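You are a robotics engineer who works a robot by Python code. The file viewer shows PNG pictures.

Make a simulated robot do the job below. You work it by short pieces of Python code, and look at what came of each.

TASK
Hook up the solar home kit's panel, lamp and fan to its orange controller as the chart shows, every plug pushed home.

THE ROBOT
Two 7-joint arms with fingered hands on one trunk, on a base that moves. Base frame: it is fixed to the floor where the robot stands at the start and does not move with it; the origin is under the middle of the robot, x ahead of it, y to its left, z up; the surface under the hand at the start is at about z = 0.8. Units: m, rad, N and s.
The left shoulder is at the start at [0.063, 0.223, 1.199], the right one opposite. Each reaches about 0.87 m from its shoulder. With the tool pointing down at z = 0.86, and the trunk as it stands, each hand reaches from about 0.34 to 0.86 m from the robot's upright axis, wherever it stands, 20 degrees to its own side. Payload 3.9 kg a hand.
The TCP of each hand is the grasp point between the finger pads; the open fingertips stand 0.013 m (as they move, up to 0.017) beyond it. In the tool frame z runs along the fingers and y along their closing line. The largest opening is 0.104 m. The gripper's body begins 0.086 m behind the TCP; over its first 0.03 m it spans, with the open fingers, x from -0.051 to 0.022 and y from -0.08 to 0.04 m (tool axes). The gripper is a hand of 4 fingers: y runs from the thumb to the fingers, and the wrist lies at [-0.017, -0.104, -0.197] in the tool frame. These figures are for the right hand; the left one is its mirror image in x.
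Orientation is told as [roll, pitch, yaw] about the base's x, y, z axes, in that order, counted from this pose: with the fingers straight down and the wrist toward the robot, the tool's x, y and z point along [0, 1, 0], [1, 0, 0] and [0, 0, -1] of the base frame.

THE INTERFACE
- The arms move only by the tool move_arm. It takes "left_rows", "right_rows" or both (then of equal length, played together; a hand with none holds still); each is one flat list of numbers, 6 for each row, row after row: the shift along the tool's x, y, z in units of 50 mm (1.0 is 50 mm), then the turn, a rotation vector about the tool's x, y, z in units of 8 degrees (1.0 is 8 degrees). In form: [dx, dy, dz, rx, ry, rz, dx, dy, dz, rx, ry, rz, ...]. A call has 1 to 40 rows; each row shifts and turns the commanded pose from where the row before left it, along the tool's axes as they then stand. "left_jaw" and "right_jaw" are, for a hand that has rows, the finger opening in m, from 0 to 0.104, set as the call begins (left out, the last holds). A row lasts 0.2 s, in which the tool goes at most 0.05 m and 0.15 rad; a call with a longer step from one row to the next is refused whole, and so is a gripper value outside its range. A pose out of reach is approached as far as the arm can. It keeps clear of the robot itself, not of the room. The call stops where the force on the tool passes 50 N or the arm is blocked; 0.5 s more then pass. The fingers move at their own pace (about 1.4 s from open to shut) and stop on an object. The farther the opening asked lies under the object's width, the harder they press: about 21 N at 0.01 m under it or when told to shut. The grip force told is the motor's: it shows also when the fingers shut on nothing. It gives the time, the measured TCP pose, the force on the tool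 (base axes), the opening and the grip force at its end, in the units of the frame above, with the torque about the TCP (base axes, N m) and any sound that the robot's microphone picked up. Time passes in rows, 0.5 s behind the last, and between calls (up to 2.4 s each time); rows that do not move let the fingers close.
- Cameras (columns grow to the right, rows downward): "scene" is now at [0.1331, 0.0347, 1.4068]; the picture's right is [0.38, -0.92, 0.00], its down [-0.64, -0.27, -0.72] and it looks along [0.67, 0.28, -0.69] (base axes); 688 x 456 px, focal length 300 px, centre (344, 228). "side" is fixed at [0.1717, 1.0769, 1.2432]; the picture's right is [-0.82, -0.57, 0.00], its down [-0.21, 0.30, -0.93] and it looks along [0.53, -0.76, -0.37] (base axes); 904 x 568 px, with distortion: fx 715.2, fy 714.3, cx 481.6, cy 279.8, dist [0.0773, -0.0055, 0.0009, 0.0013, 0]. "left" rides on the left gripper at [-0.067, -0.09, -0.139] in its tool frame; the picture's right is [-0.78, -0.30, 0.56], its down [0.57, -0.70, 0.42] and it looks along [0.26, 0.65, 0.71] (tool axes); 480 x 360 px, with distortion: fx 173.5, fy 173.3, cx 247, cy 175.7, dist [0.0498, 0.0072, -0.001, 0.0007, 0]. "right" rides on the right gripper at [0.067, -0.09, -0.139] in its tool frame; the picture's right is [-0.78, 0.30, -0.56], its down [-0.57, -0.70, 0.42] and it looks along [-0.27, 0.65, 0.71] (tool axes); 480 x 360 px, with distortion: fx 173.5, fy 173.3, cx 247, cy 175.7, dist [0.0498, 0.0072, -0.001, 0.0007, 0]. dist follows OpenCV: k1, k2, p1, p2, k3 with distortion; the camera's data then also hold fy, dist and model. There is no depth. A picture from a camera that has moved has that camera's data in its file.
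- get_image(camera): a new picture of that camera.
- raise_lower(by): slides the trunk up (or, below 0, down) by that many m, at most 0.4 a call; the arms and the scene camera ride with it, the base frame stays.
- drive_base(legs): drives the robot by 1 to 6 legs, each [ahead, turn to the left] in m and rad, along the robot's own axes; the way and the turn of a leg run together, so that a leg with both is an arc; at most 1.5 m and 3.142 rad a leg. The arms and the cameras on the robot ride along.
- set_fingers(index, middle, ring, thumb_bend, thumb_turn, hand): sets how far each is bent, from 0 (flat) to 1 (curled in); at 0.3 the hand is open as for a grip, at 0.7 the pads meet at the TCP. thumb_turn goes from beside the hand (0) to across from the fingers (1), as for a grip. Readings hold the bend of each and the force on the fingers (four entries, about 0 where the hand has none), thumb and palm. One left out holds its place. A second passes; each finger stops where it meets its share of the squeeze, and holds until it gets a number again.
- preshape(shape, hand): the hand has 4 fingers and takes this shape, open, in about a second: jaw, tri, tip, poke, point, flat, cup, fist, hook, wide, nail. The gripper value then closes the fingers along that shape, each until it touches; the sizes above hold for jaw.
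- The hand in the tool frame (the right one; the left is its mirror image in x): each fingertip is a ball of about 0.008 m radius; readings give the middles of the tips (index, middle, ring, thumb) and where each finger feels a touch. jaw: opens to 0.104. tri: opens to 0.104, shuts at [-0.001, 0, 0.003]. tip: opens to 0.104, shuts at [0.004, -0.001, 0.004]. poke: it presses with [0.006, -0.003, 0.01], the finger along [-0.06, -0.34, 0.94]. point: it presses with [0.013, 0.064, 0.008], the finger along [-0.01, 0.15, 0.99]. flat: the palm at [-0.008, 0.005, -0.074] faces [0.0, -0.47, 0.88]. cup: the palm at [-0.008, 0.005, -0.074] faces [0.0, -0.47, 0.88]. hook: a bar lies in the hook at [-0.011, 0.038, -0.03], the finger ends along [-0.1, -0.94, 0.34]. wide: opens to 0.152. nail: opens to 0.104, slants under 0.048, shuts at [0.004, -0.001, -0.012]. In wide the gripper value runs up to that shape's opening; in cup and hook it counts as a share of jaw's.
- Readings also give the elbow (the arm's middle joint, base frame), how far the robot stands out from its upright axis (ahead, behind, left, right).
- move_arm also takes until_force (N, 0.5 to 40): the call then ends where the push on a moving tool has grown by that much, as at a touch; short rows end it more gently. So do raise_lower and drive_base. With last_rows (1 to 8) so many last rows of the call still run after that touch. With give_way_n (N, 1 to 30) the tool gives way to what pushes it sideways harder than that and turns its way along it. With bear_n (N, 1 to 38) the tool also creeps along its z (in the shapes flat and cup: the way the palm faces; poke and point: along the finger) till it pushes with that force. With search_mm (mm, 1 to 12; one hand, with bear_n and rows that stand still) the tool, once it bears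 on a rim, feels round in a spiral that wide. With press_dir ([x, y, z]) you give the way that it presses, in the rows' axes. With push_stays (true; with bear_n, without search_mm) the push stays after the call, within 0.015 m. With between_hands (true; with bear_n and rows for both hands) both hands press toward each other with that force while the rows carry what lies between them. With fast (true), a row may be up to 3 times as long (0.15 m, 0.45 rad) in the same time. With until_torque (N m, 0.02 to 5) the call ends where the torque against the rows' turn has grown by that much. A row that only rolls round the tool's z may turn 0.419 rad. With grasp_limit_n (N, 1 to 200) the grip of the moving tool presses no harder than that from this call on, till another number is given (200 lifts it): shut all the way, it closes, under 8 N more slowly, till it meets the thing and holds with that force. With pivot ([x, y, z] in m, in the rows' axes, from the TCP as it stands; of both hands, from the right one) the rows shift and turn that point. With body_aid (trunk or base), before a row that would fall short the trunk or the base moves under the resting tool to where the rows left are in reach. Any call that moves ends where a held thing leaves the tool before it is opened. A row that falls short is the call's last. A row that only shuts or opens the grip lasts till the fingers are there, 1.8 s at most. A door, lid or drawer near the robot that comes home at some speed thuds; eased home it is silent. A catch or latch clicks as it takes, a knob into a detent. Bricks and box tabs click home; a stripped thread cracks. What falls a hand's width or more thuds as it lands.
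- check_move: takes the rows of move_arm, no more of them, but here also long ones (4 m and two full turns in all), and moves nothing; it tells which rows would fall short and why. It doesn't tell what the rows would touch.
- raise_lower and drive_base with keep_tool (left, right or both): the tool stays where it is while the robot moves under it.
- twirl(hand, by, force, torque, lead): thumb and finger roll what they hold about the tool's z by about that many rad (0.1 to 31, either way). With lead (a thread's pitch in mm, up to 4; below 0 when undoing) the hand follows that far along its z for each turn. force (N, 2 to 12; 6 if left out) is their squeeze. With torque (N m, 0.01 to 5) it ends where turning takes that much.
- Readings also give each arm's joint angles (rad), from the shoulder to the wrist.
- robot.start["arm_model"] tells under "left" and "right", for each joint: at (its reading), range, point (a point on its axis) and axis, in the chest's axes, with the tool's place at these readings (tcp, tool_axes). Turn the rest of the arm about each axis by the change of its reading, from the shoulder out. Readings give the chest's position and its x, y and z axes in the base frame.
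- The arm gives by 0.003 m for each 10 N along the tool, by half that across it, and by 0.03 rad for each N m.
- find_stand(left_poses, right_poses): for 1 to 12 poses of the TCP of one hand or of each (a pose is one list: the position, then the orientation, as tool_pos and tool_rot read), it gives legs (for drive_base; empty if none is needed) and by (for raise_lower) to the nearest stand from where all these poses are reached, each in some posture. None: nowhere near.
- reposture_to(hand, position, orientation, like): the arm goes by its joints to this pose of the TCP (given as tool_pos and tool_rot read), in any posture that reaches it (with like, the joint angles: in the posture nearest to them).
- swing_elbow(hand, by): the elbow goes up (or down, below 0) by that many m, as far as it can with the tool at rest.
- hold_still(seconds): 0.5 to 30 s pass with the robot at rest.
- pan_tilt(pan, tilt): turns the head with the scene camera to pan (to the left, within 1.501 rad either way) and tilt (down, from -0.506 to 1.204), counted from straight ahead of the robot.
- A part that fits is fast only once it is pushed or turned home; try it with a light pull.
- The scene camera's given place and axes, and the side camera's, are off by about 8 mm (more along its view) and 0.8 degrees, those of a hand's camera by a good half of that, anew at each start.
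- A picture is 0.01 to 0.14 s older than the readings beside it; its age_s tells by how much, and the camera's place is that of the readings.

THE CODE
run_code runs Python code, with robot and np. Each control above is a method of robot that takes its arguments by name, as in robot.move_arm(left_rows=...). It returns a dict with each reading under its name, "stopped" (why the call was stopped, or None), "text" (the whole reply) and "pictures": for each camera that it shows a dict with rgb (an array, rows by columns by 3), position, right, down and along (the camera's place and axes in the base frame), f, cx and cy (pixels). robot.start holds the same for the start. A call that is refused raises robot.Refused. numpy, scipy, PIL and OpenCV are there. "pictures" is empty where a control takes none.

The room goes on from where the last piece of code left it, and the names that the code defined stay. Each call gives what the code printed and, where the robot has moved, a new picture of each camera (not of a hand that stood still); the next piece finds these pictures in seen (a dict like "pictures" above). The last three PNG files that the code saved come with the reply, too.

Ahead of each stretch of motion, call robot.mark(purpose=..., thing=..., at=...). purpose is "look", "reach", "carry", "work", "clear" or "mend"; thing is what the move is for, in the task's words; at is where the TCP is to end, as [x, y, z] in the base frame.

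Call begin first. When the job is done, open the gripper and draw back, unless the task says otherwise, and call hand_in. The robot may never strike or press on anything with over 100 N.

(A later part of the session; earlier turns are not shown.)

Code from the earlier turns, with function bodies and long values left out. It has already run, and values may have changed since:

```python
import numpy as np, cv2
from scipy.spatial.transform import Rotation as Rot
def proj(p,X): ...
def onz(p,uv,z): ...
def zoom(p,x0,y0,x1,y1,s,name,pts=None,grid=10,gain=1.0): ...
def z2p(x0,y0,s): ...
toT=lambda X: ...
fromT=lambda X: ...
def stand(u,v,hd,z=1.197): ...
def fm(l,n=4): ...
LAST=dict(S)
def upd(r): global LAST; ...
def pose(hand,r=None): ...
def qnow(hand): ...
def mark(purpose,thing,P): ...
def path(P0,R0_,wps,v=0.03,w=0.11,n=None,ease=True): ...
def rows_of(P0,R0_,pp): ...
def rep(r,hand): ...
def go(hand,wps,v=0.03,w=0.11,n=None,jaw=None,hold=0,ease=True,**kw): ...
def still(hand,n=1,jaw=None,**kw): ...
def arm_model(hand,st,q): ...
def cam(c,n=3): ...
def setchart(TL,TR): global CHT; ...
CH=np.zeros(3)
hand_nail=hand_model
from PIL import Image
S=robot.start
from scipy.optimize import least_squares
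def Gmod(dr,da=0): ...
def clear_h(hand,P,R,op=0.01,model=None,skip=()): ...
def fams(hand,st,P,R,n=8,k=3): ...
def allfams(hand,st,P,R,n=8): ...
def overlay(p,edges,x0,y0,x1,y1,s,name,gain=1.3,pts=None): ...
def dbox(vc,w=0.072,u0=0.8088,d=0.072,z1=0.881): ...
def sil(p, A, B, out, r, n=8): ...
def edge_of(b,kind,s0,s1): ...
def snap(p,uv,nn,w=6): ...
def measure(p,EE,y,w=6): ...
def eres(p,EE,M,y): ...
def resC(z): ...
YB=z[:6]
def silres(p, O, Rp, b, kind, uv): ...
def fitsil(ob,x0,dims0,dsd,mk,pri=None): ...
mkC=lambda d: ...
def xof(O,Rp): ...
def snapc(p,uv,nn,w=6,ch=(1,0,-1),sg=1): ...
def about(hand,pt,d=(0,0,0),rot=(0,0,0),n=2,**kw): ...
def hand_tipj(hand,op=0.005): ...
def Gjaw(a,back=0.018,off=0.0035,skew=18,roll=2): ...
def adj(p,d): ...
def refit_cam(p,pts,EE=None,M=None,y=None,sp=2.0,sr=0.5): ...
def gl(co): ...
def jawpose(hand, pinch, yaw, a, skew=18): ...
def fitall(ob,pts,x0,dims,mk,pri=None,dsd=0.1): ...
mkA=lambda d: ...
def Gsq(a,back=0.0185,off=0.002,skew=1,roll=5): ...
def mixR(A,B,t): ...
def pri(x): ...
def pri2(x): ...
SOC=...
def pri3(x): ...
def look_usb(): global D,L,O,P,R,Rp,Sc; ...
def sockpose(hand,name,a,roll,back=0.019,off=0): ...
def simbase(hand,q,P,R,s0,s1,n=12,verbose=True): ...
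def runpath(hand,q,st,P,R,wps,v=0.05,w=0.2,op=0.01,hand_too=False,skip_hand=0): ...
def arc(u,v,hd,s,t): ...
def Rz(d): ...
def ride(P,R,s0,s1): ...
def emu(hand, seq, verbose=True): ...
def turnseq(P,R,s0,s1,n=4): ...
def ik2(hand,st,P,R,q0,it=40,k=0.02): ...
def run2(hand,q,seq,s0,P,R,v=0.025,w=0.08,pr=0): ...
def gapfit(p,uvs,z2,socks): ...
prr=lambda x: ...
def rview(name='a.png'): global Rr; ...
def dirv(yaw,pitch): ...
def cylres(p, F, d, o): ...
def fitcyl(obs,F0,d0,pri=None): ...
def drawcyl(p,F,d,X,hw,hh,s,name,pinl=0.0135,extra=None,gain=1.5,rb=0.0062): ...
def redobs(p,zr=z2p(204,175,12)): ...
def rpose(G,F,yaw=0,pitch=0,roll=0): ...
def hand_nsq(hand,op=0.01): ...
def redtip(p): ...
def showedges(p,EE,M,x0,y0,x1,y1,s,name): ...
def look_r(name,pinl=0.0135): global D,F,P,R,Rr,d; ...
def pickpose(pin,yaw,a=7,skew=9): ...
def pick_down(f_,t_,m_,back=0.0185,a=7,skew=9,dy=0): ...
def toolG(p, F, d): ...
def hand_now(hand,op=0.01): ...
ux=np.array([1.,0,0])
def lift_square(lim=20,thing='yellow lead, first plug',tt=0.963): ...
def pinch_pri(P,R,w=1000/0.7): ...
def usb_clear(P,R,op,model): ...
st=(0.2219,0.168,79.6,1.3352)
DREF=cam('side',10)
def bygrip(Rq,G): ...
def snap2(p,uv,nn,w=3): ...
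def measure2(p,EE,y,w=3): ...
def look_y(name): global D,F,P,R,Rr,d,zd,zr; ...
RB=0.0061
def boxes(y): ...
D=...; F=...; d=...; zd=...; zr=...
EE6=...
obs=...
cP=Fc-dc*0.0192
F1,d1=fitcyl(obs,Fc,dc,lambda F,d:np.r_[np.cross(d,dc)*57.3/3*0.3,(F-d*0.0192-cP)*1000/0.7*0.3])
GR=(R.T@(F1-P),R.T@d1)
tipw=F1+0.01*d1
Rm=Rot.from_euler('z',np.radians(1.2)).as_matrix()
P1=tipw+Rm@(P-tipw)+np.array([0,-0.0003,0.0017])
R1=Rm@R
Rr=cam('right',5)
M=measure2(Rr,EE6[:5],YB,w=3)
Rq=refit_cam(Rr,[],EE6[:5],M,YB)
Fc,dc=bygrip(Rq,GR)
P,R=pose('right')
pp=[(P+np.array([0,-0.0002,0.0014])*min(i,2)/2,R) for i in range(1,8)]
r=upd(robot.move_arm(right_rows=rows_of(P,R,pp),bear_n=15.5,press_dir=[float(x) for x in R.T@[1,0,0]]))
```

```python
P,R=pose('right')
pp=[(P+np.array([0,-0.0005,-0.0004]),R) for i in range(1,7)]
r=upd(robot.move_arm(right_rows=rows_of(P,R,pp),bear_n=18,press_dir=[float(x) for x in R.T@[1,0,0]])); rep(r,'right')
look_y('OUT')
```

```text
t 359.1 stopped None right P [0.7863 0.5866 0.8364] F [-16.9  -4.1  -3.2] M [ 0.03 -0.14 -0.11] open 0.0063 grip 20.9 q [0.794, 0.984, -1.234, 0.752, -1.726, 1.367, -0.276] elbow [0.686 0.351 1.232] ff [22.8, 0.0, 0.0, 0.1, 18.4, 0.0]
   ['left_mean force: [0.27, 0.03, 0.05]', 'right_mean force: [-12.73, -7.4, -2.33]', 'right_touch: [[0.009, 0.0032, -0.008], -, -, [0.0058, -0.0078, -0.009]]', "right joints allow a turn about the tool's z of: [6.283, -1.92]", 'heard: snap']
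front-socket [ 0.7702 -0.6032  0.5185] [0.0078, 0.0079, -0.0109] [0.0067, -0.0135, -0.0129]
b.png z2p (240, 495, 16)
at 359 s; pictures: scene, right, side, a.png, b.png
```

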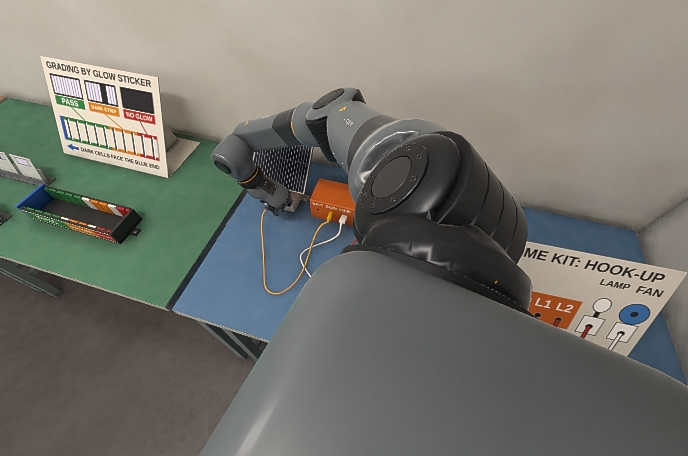

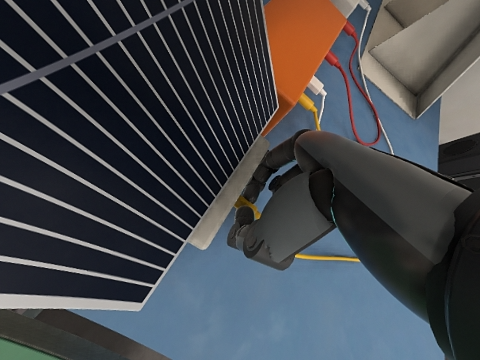

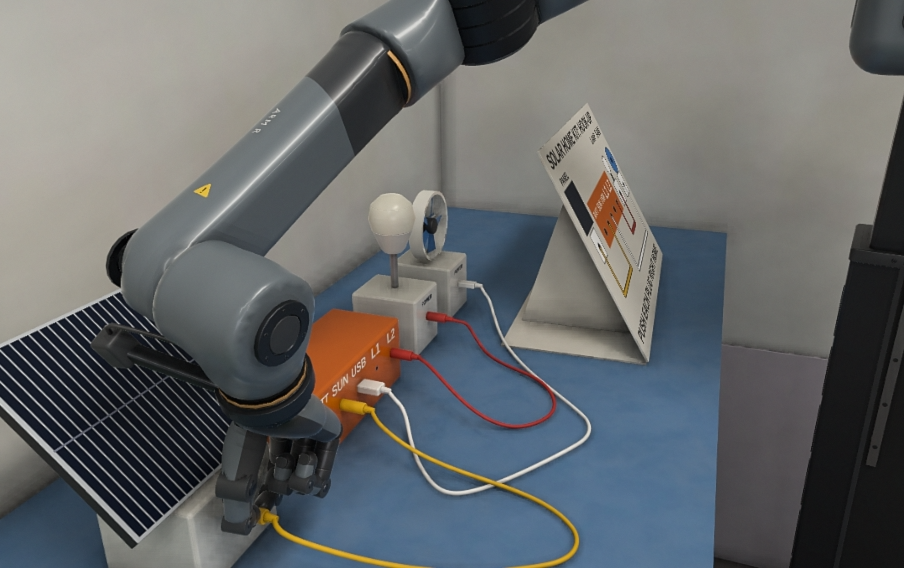

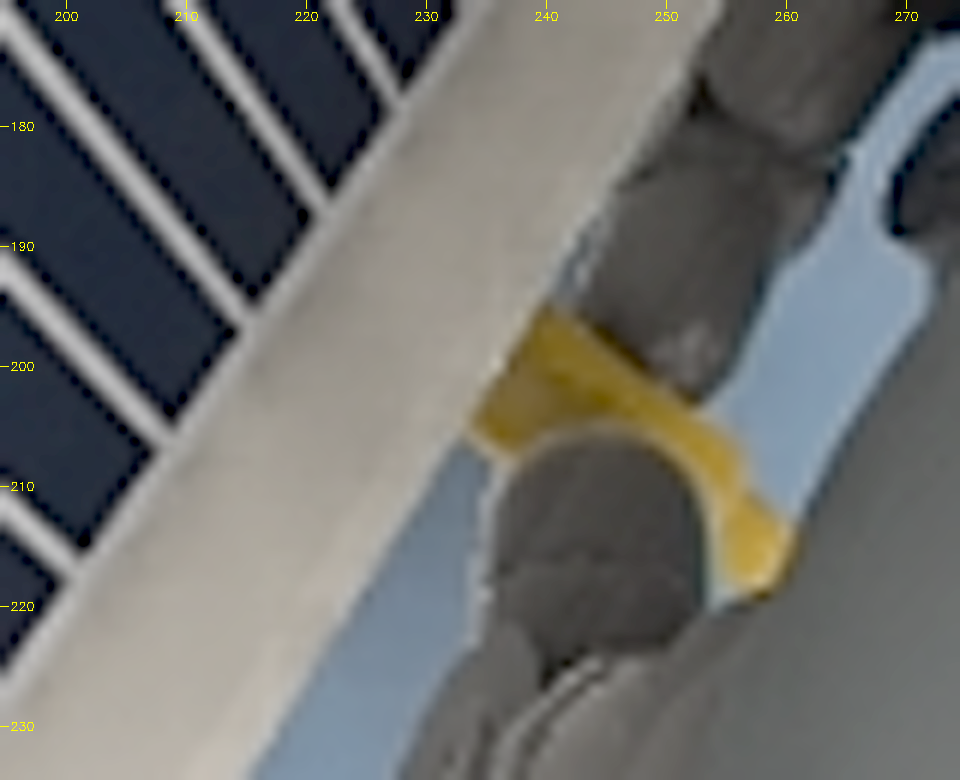

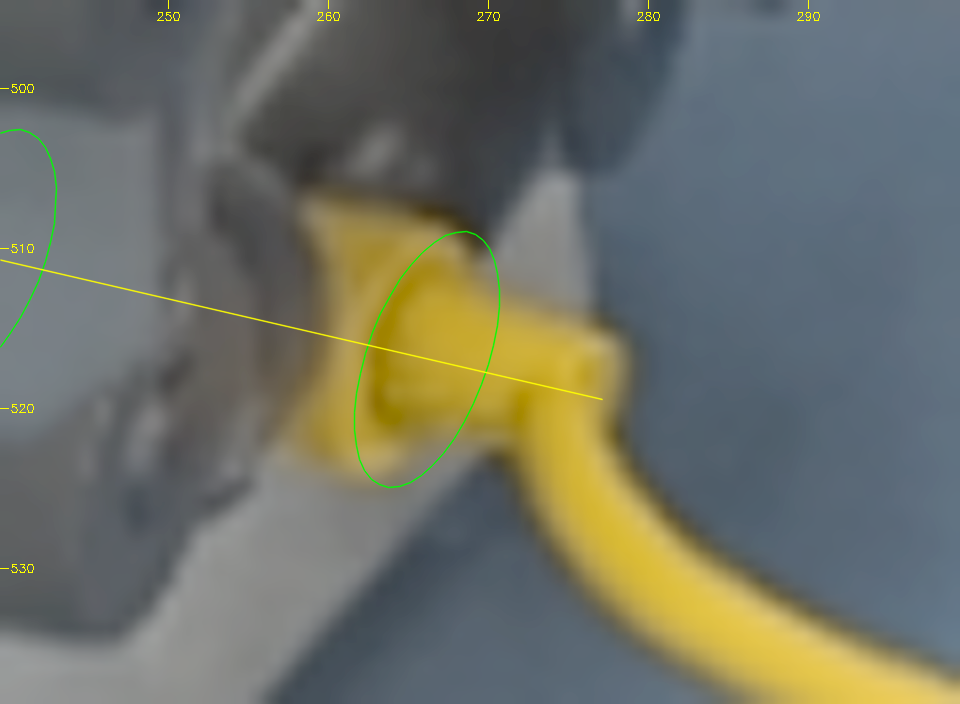

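```python
P,R=pose('right'); D1=D
r=still('right',4,bear_n=1.5,press_dir=[float(x) for x in R.T@[-1,0,0]])
D=cam('side',4)
drawcyl(D1,SOC['OUT'],ux,SOC['OUT']-[0.03,0,0],16,12,28,'a.png',gain=1.5,rb=RB); drawcyl(D,SOC['OUT'],ux,SOC['OUT']-[0.03,0,0],16,12,28,'b.png',gain=1.5,rb=RB);
P,R=pose('right'); up=-R[:,2]
pp0=[(P+[0.0006,0,0],R)]*3+[(P+[0.0003,0,0]+0.004*up,R),(P+[-0.002,0,0]+0.013*up,R)]
Rend=rpose(GR,[0,0,0],22,0,4)[1]
Wr=[(P+[-0.02,0,0.004]+0.03*up,R),(np.array([0.68,0.56,0.93]),mixR(R,Rend,0.5)),(np.array([0.60,0.53,0.99]),Rend)]
pp=pp0+path(*pp0[-1],Wr,0.03,0.12)
print(len(pp),[fm(clear_h('right',*w,0.021,hand_nail),1) for w in pp])
print(robot.check_move(right_rows=rows_of(P,R,pp))['text'].split('\n')[0])
print(run2('right',qnow('right'),[(st,)+w for w in Wr],st,P,R,pr=1)[1:])
```

```text
t 360.4 stopped None right P [0.7844 0.586  0.8357] F [ 6.5  0.4 -2.7] M [-0.02  0.1   0.03] open 0.0065 grip 17.3 q [0.794, 0.998, -1.237, 0.796, -1.735, 1.37, -0.236] elbow [0.693 0.351 1.232] ff [17.5, 0.1, 0.0, 0.0, 17.9, 0.0]
   ['left_mean force: [0.17, -0.16, -0.13]', 'right_mean force: [-0.65, -1.03, -1.69]', 'right_touch: [[0.0086, 0.0032, -0.0075], -, -, [0.0078, -0.0087, -0.0097]]', "right joints allow a turn about the tool's z of: [6.283, -1.92]"]
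a.png z2p (254, 505, 28)
b.png z2p (254, 505, 28)
15 ['index/panel 2', 'index/panel 2', 'index/panel 2', 'index/panel 3', 'index/panel 6', 'index/panel 15', 'index/panel 31', 'index/panel 53', 'index/panel 79', 'index/panel 105', 'index/panel 132', 'index/table 157', 'index/table 173', 'index/table 185', 'index/table 193']
every row is in reach
0 [ 0.79  1.11 -1.23  1.02 -1.73  1.42 -0.13] (0.1192, 'hous/panel') [0.71 0.33 1.26] min so far (0.1013, 'hous/panel', 0) 0.59 0.11
1 [ 0.88  1.22 -1.26  1.42 -1.77  1.61 -0.01] (0.1929, 'elbow/chart') [0.72 0.33 1.29] min so far (0.1013, 'hous/panel', 0) 0.4 0.11
2 [ 1.    1.24 -1.3   1.72 -1.75  1.8   0.08] (0.2141, 'upper/chart') [0.72 0.34 1.31] min so far (0.1013, 'hous/panel', 0) 0.2 0.11
(0.20334680708969777, (0.1013, 'hous/panel', 0), np.float64(0.11257420753053493))
at 360 s; pictures: scene, side, a.png, b.png
```

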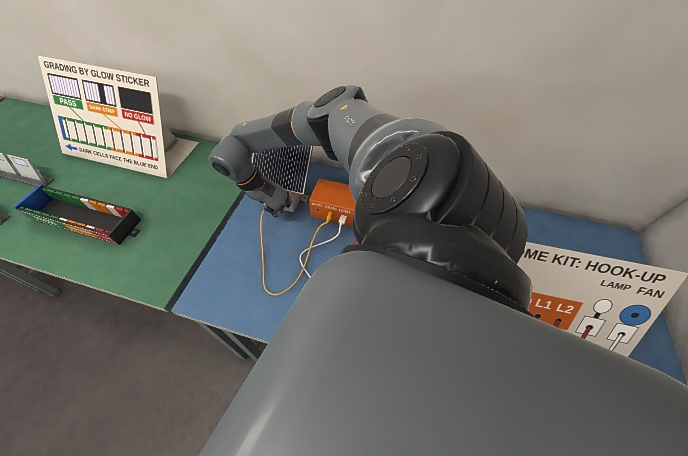

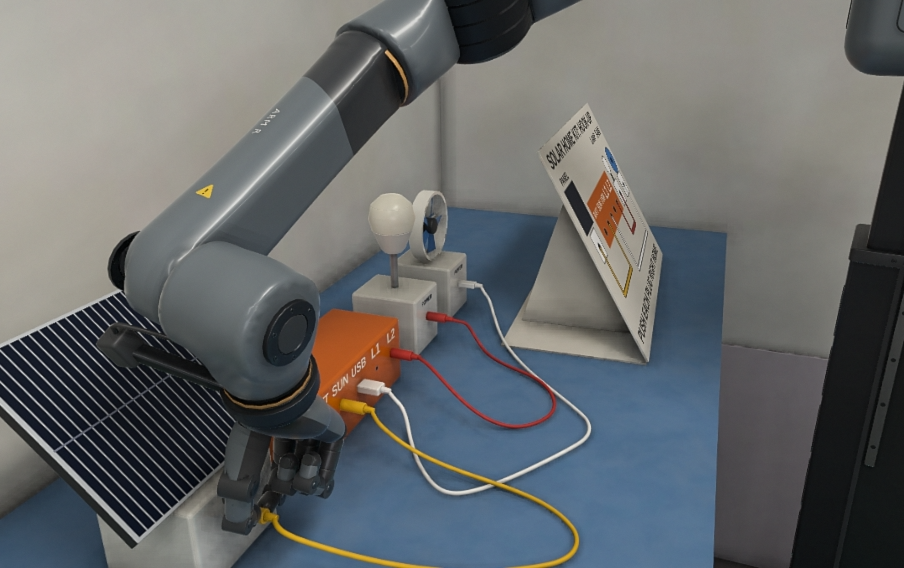

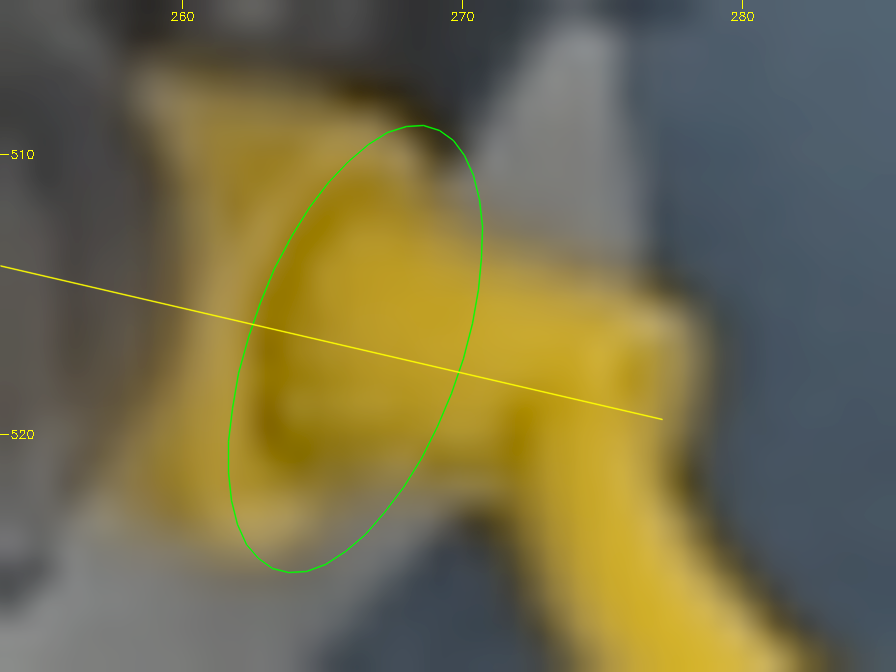

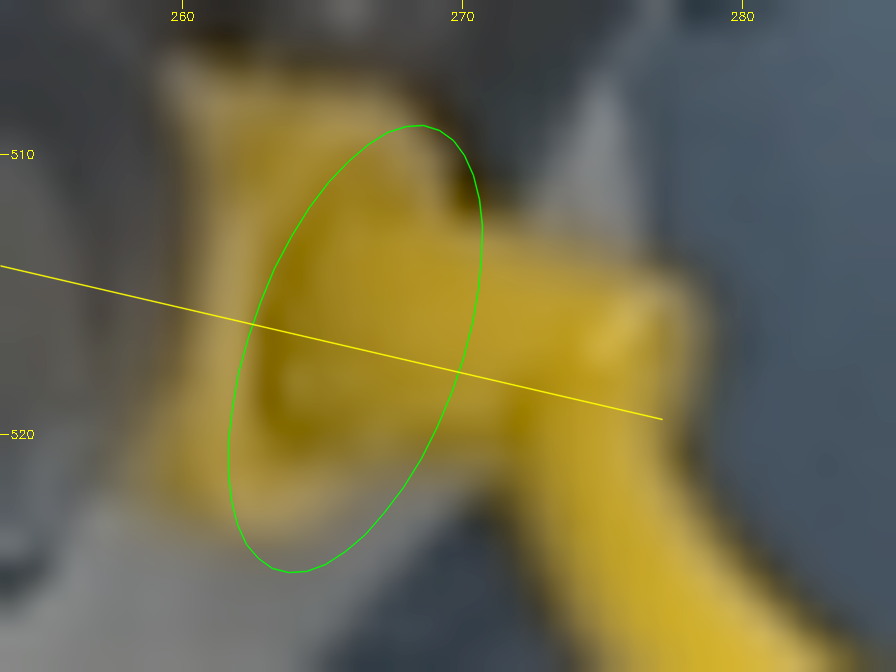

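```python
Cs=toT(D['position'])
def occl(q,Pe,Re):
    A=np.vstack(list(arm_model('right',stand(*st),q).values())); H=np.vstack(list(hand_nail('right',0.05).values())); H=np.c_[H[:,:3]@Re.T+Pe,H[:,3]]; A=np.vstack([A,H]); out={}
    for n in('OUT','SUN','USB','L2','LAMP','FAN'):
        v=SOC[n]-[0.015,0,0]-Cs; L=np.linalg.norm(v); v/=L; w=A[:,:3]-Cs; t=np.clip(w@v,0,L); out[n]=int(1000*(np.linalg.norm(w-t[:,None]*v,axis=1)-A[:,3]).min())
    return out
for Pe,yw in (([0.60,0.53,0.99],22),([0.56,0.48,0.97],45),([0.53,0.48,0.96],55),([0.52,0.50,0.95],55),([0.50,0.48,0.96],60)):
    Pe=np.array(Pe); Re=rpose(GR,[0,0,0],yw,0,4)[1]
    Wr=[(P+[-0.02,0,0.004]+0.03*up,R),(np.array([0.67,0.56,0.92]),mixR(R,Re,0.4)),(Pe,Re)]
    o=run2('right',qnow('right'),[(st,)+w for w in Wr],st,P,R); print(Pe,yw,o[1:3],None if o[0] is None else occl(o[0],Pe,Re))
```

```text
[0.6  0.53 0.99] 22 (0.202444177367346, (0.1013, 'hous/panel', 0)) {'OUT': 172, 'SUN': 103, 'USB': 90, 'L2': 61, 'LAMP': 29, 'FAN': 2}
[0.56 0.48 0.97] 45 (0.24144031113625597, (0.1013, 'hous/panel', 0)) {'OUT': 231, 'SUN': 147, 'USB': 129, 'L2': 97, 'LAMP': 60, 'FAN': 34}
[0.53 0.48 0.96] 55 (0.23157767900611792, (0.1013, 'hous/panel', 0)) {'OUT': 249, 'SUN': 158, 'USB': 140, 'L2': 109, 'LAMP': 78, 'FAN': 58}
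[0.52 0.5  0.95] 55 (0.23225905533634972, (0.1013, 'hous/panel', 0)) {'OUT': 239, 'SUN': 151, 'USB': 135, 'L2': 107, 'LAMP': 82, 'FAN': 69}
[0.5  0.48 0.96] 60 (0.2049246646323768, (0.1013, 'hous/panel', 0)) {'OUT': 264, 'SUN': 176, 'USB': 159, 'L2': 131, 'LAMP': 102, 'FAN': 83}
at 360 s; pictures: none, as the robot has not moved
```

```python
Pe=np.array([0.55,0.49,0.97]); Re=rpose(GR,[0,0,0],46,0,4)[1]
Wr=[(P+[-0.02,0,0.004]+0.03*up,R),(np.array([0.67,0.56,0.92]),mixR(R,Re,0.4)),(Pe,Re)]
print(robot.check_move(right_rows=rows_of(P,R,pp0+path(*pp0[-1],Wr,0.03,0.12)))['text'].split('\n')[0])
mark('clear','yellow lead, other plug',Pe)
pp0b=pp0+[(P+[-0.008,0,0.002]+0.025*up,R)]
r=upd(robot.move_arm(right_rows=rows_of(P,R,pp0b),right_jaw=0.02)); rep(r,'right')
if r['stopped'] is None and r['right_opening']>0.017:
    r=go('right',[(P+[-0.035,0,0.008]+0.035*up,R)]+Wr[1:],v=0.03,w=0.12,hold=1,jaw=0.045)
D=cam('side',8)
ims=[]
for n in('OUT','SUN','USB','L2','LAMP','FAN'):
    uv=proj(D,fromT(SOC[n]-[0.012,0,0])); x0,y0=int(uv[0])-28,int(uv[1])-18
    ims.append(zoom(D,x0,y0,x0+56,y0+36,9,None,grid=0,gain=1.3))
Image.fromarray(np.vstack([np.hstack(ims[0:2]),np.hstack(ims[2:4]),np.hstack(ims[4:6])])).save('a.png')
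print({k:LAST[k] for k in LAST if k.startswith('left_') and ('open' in k or 'pos' in k or 'force' in k)})
```

```text
every row is in reach
t 363.0 stopped None right P [0.7695 0.5793 0.8629] F [ 0.9 -0.3  0.8] M [ 0.04 -0.01  0.  ] open 0.0203 grip 0.1 q [0.796, 1.093, -1.232, 0.97, -1.726, 1.408, -0.157] elbow [0.704 0.334 1.249] ff [0.0, 0.1, 0.0, 0.1, 0.1, 0.1]
   ["right joints allow a turn about the tool's z of: [6.283, -1.92]"]
t 365.6 stopped None right P [0.5498 0.4914 0.9702] F [-0.3 -0.6 -0.1] M [ 0.04 -0.02  0.03] open 0.0441 grip 0.1 q [0.97, 1.211, -1.351, 1.997, -1.958, 1.796, -0.023] elbow [0.716 0.338 1.304] ff [0.1, 0.0, 0.0, 0.0, 0.0, 0.0]
   ["right joints allow a turn about the tool's z of: [5.585, -2.443]"]
{'left_tool_pos': [-0.3066, 0.6085, 1.0372], 'left_contact_force': [0.4, 0.8, -0.2], 'left_opening': 0.0198, 'left_gripper_force': 0.0, 'left_finger forces': [0.0, 0.1, 0.1, 0.0, 0.0, 0.0], 'left_mean force': [0.17, -0.16, -0.13]}
at 366 s; pictures: scene, right, side, a.png
```

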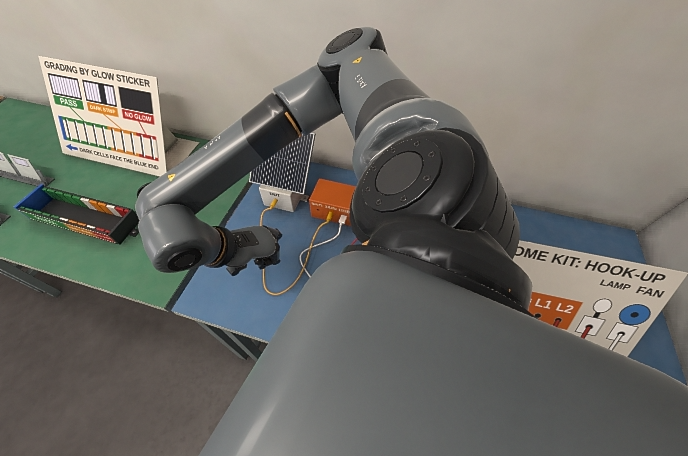

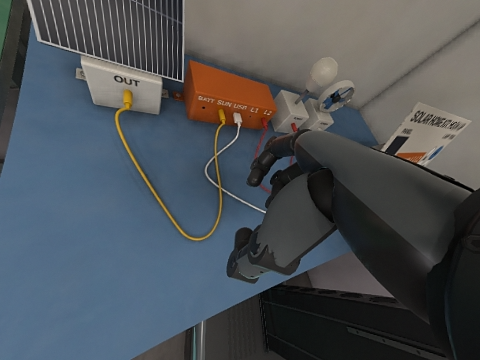

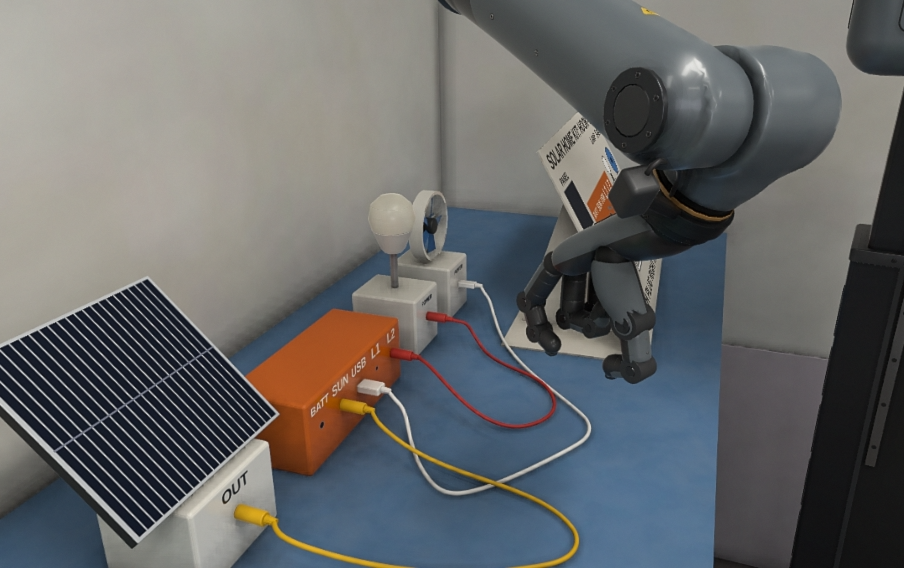

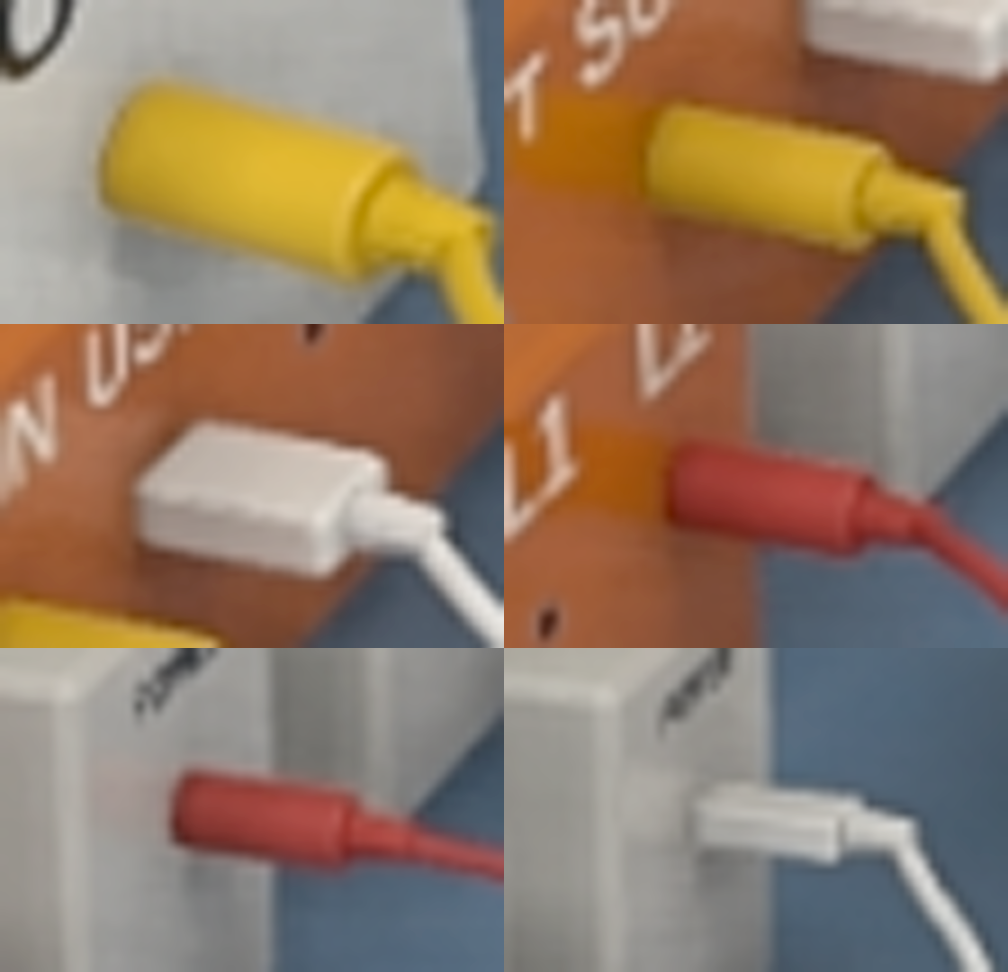

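```python
p0=S['pictures']; print(p0.keys())
im=cv2.resize(p0['scene']['rgb'],None,fx=2,fy=2,interpolation=cv2.INTER_CUBIC); Image.fromarray(im).save('a.png')
a=p0['side']['rgb'].astype(float); b=DREF['rgb'].astype(float); c=D['rgb'].astype(float)
Image.fromarray(cv2.resize((0.5*a+0.5*c).astype(np.uint8),None,fx=1.4,fy=1.4)).save('b.png')
# shift of each earlier plug between the picture before the yellow lead and now
for n in('USB','L2','LAMP','FAN'):
    uv=proj(D,fromT(SOC[n]-[0.014,0,0])); x0,y0=int(uv[0]),int(uv[1]); 
    T_=DREF['rgb'][y0-7:y0+7,x0-14:x0+14].astype(np.float32); W_=D['rgb'][y0-10:y0+10,x0-17:x0+17].astype(np.float32)
    m=cv2.matchTemplate(cv2.resize(W_,None,fx=8,fy=8,interpolation=cv2.INTER_CUBIC),cv2.resize(T_,None,fx=8,fy=8,interpolation=cv2.INTER_CUBIC),cv2.TM_CCOEFF_NORMED); j=np.unravel_index(m.argmax(),m.shape); print(n,(np.array(j)[::-1]-24)/8,round(float(m.max()),3))
```

```text
dict_keys(['scene', 'right', 'left', 'side'])
USB [ 0.125 -0.125] 0.985
L2 [ 0.125 -0.125] 0.995
LAMP [0. 0.] 0.993
FAN [0.    0.125] 0.991
at 366 s; pictures: a.png, b.png
```

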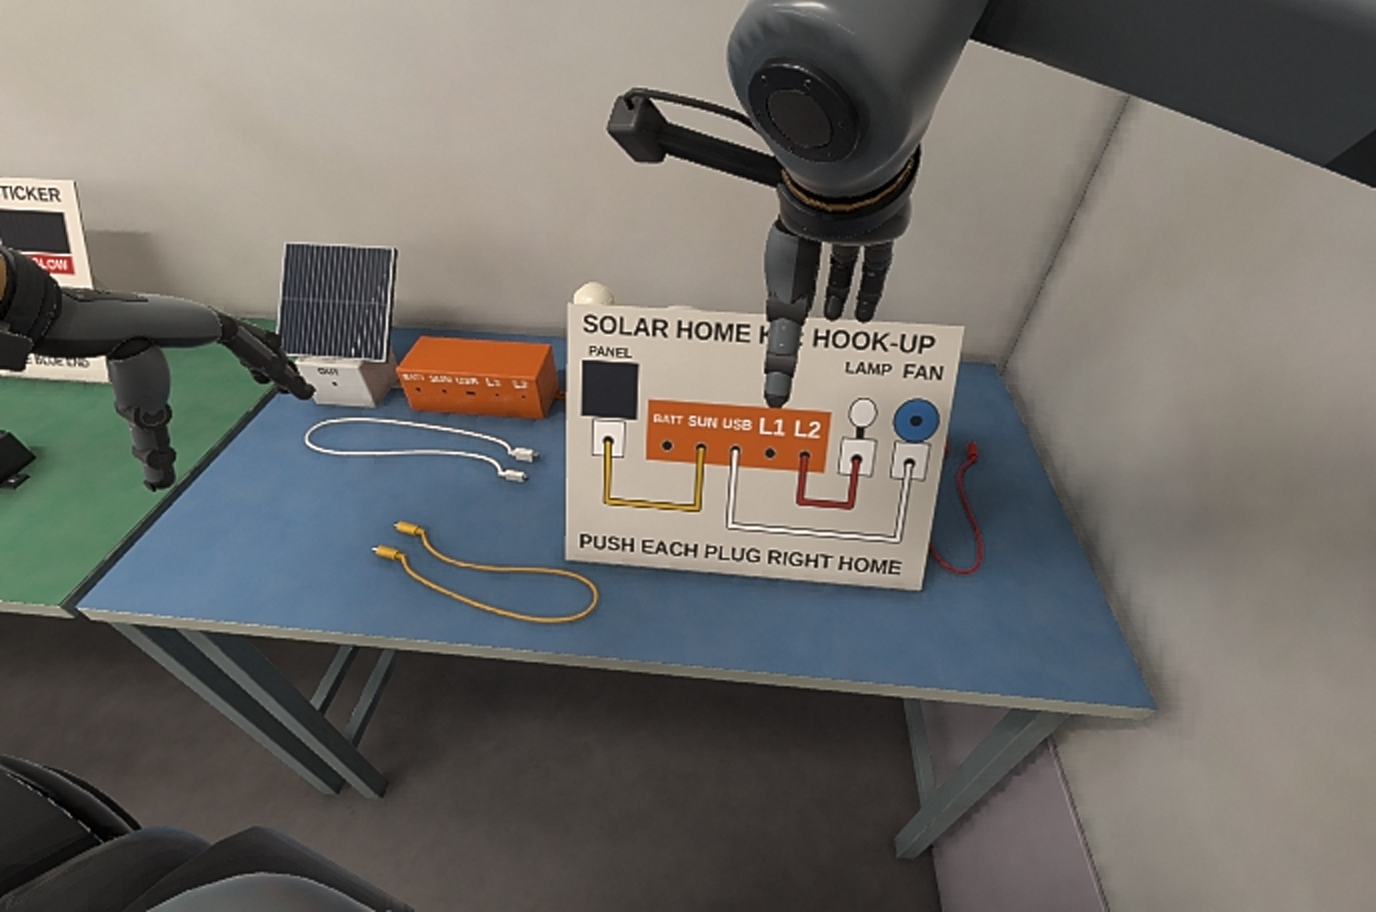

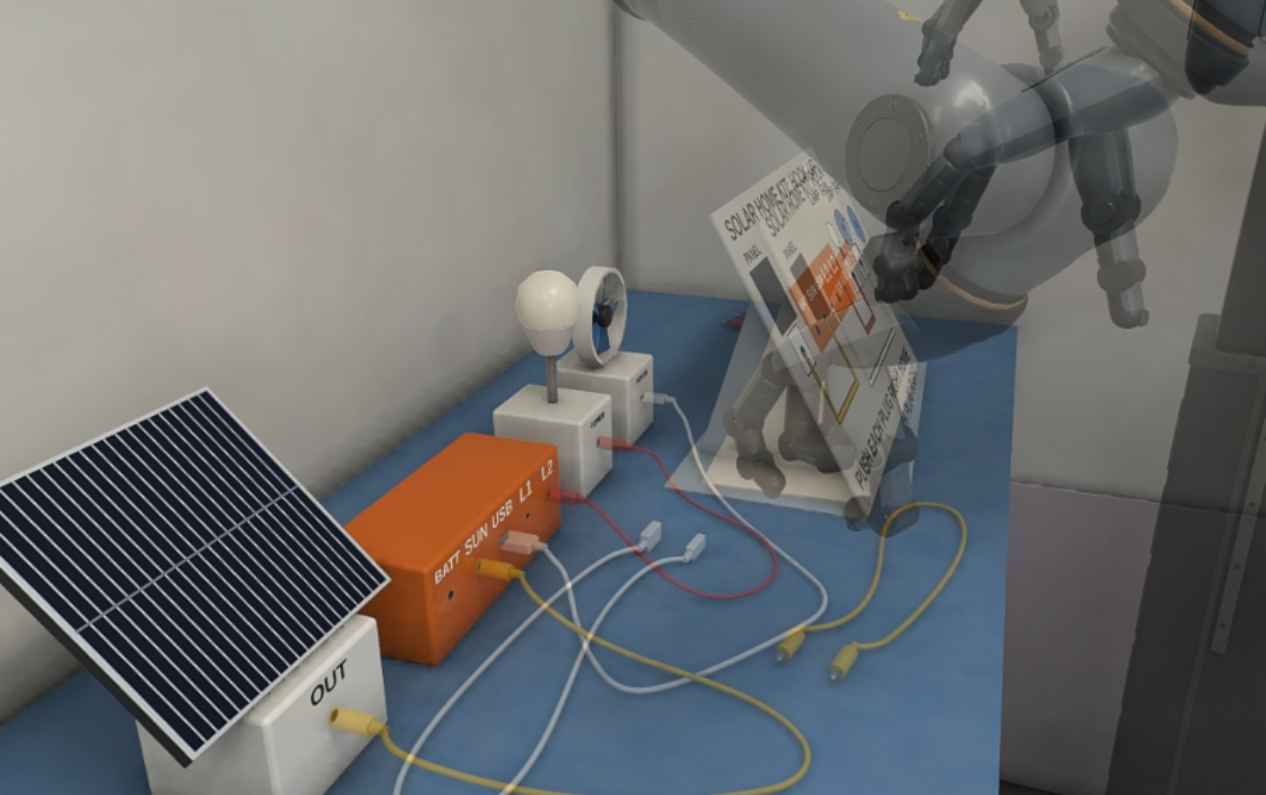

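```python
A_=dict(D1); A_['rgb']=p0['side']['rgb']
zoom(A_,465,90,685,380,4,'a.png',grid=20,gain=1.2); zoom(D1,465,90,685,380,4,'b.png',grid=20,gain=1.2)
print(CHT, CH)
```

```text
(array([[ 0.9979, -0.065 ,  0.    ],
       [ 0.065 ,  0.9979,  0.    ],
       [ 0.    ,  0.    ,  1.    ]]), array([-0.0223, -0.0685,  0.    ])) [0. 0. 0.]
at 366 s; pictures: a.png, b.png
```

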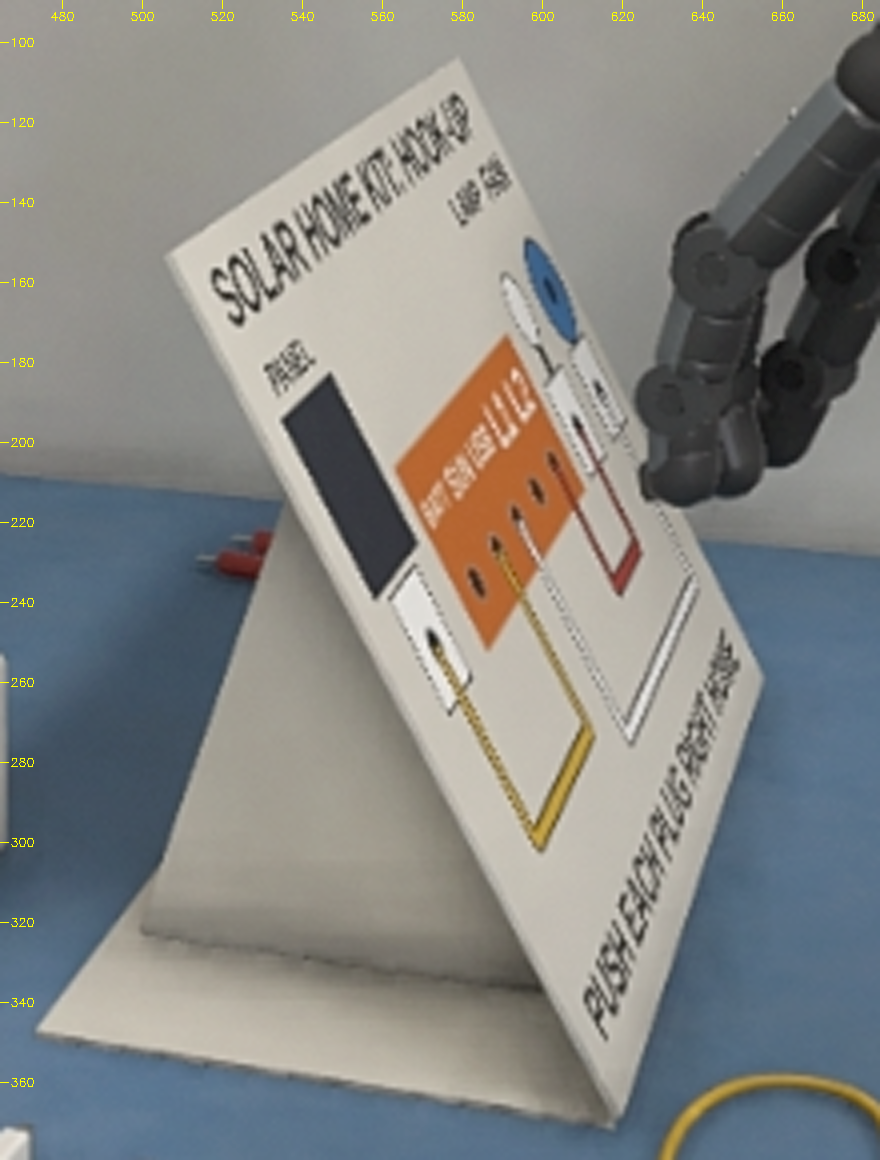

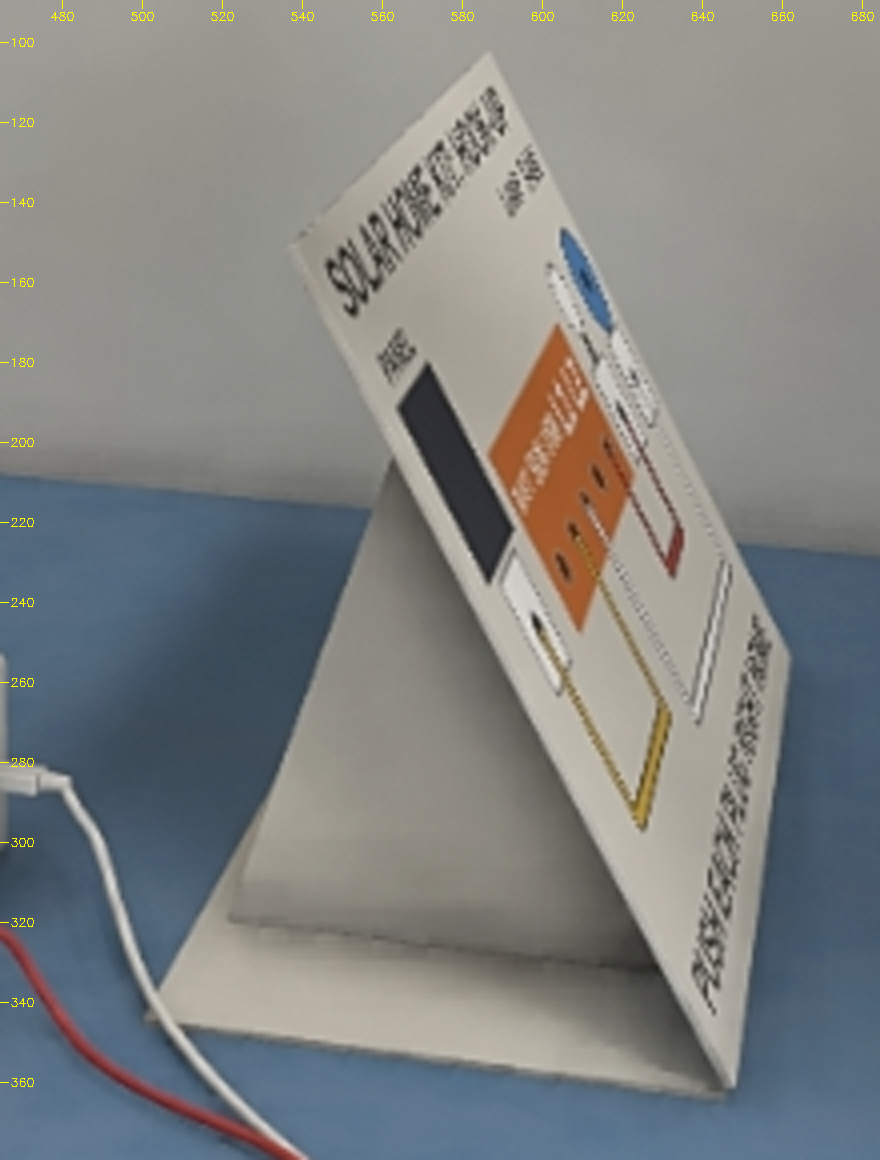

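```python
zq=z2p(465,90,4)
cs=[((37,1029),(146,1015),0.8045),((620,1117),(735,1086),0.8055),((765,680),(791,657),0.8055),((170,256),(297,244),1.066),((459,57),(490,51),1.066)]
A0=np.array([toT(onz(D1,zq(*a),z))[:2] for a,b,z in cs]); A1=np.array([toT(onz(D1,zq(*b),z))[:2] for a,b,z in cs])
print(np.round(A0,3),np.round((A1-A0)*1000),np.round(np.linalg.norm(A1-A0,axis=1)*1000))
def res_c(x):
    c0=np.array([0.652,-0.033]); Rz2=Rot.from_euler('z',x[2]).as_matrix()[:2,:2]
    return np.concatenate([proj(D1,fromT(np.r_[c0+x[:2]+Rz2@(a0-c0),z]))-zq(*b) for a0,(a,b,z) in zip(A0,cs)])
f=least_squares(res_c,np.zeros(3)); print('centre shift mm',np.round(f.x[:2]*1000,1),round(np.linalg.norm(f.x[:2])*1000,1),'turn',round(np.degrees(f.x[2]),1),np.round(f.fun,1))
```

```text
[[ 0.747  0.177]
 [ 0.556  0.177]
 [ 0.552 -0.241]
 [ 0.705  0.18 ]
 [ 0.703 -0.246]] [[-31. -21.]
 [-32. -32.]
 [ -8. -34.]
 [-31. -29.]
 [ -9. -22.]] [38. 45. 35. 42. 23.]
centre shift mm [-20.  -27.1] 33.7 turn 3.1 [ 0.4 -0.2 -0.1 -0.2  0.1  0.4 -0.2  0.7 -0.2 -0.2]
at 366 s; pictures: none, as the robot has not moved
```

Request:
hand_in()

```text
Handed in.
```

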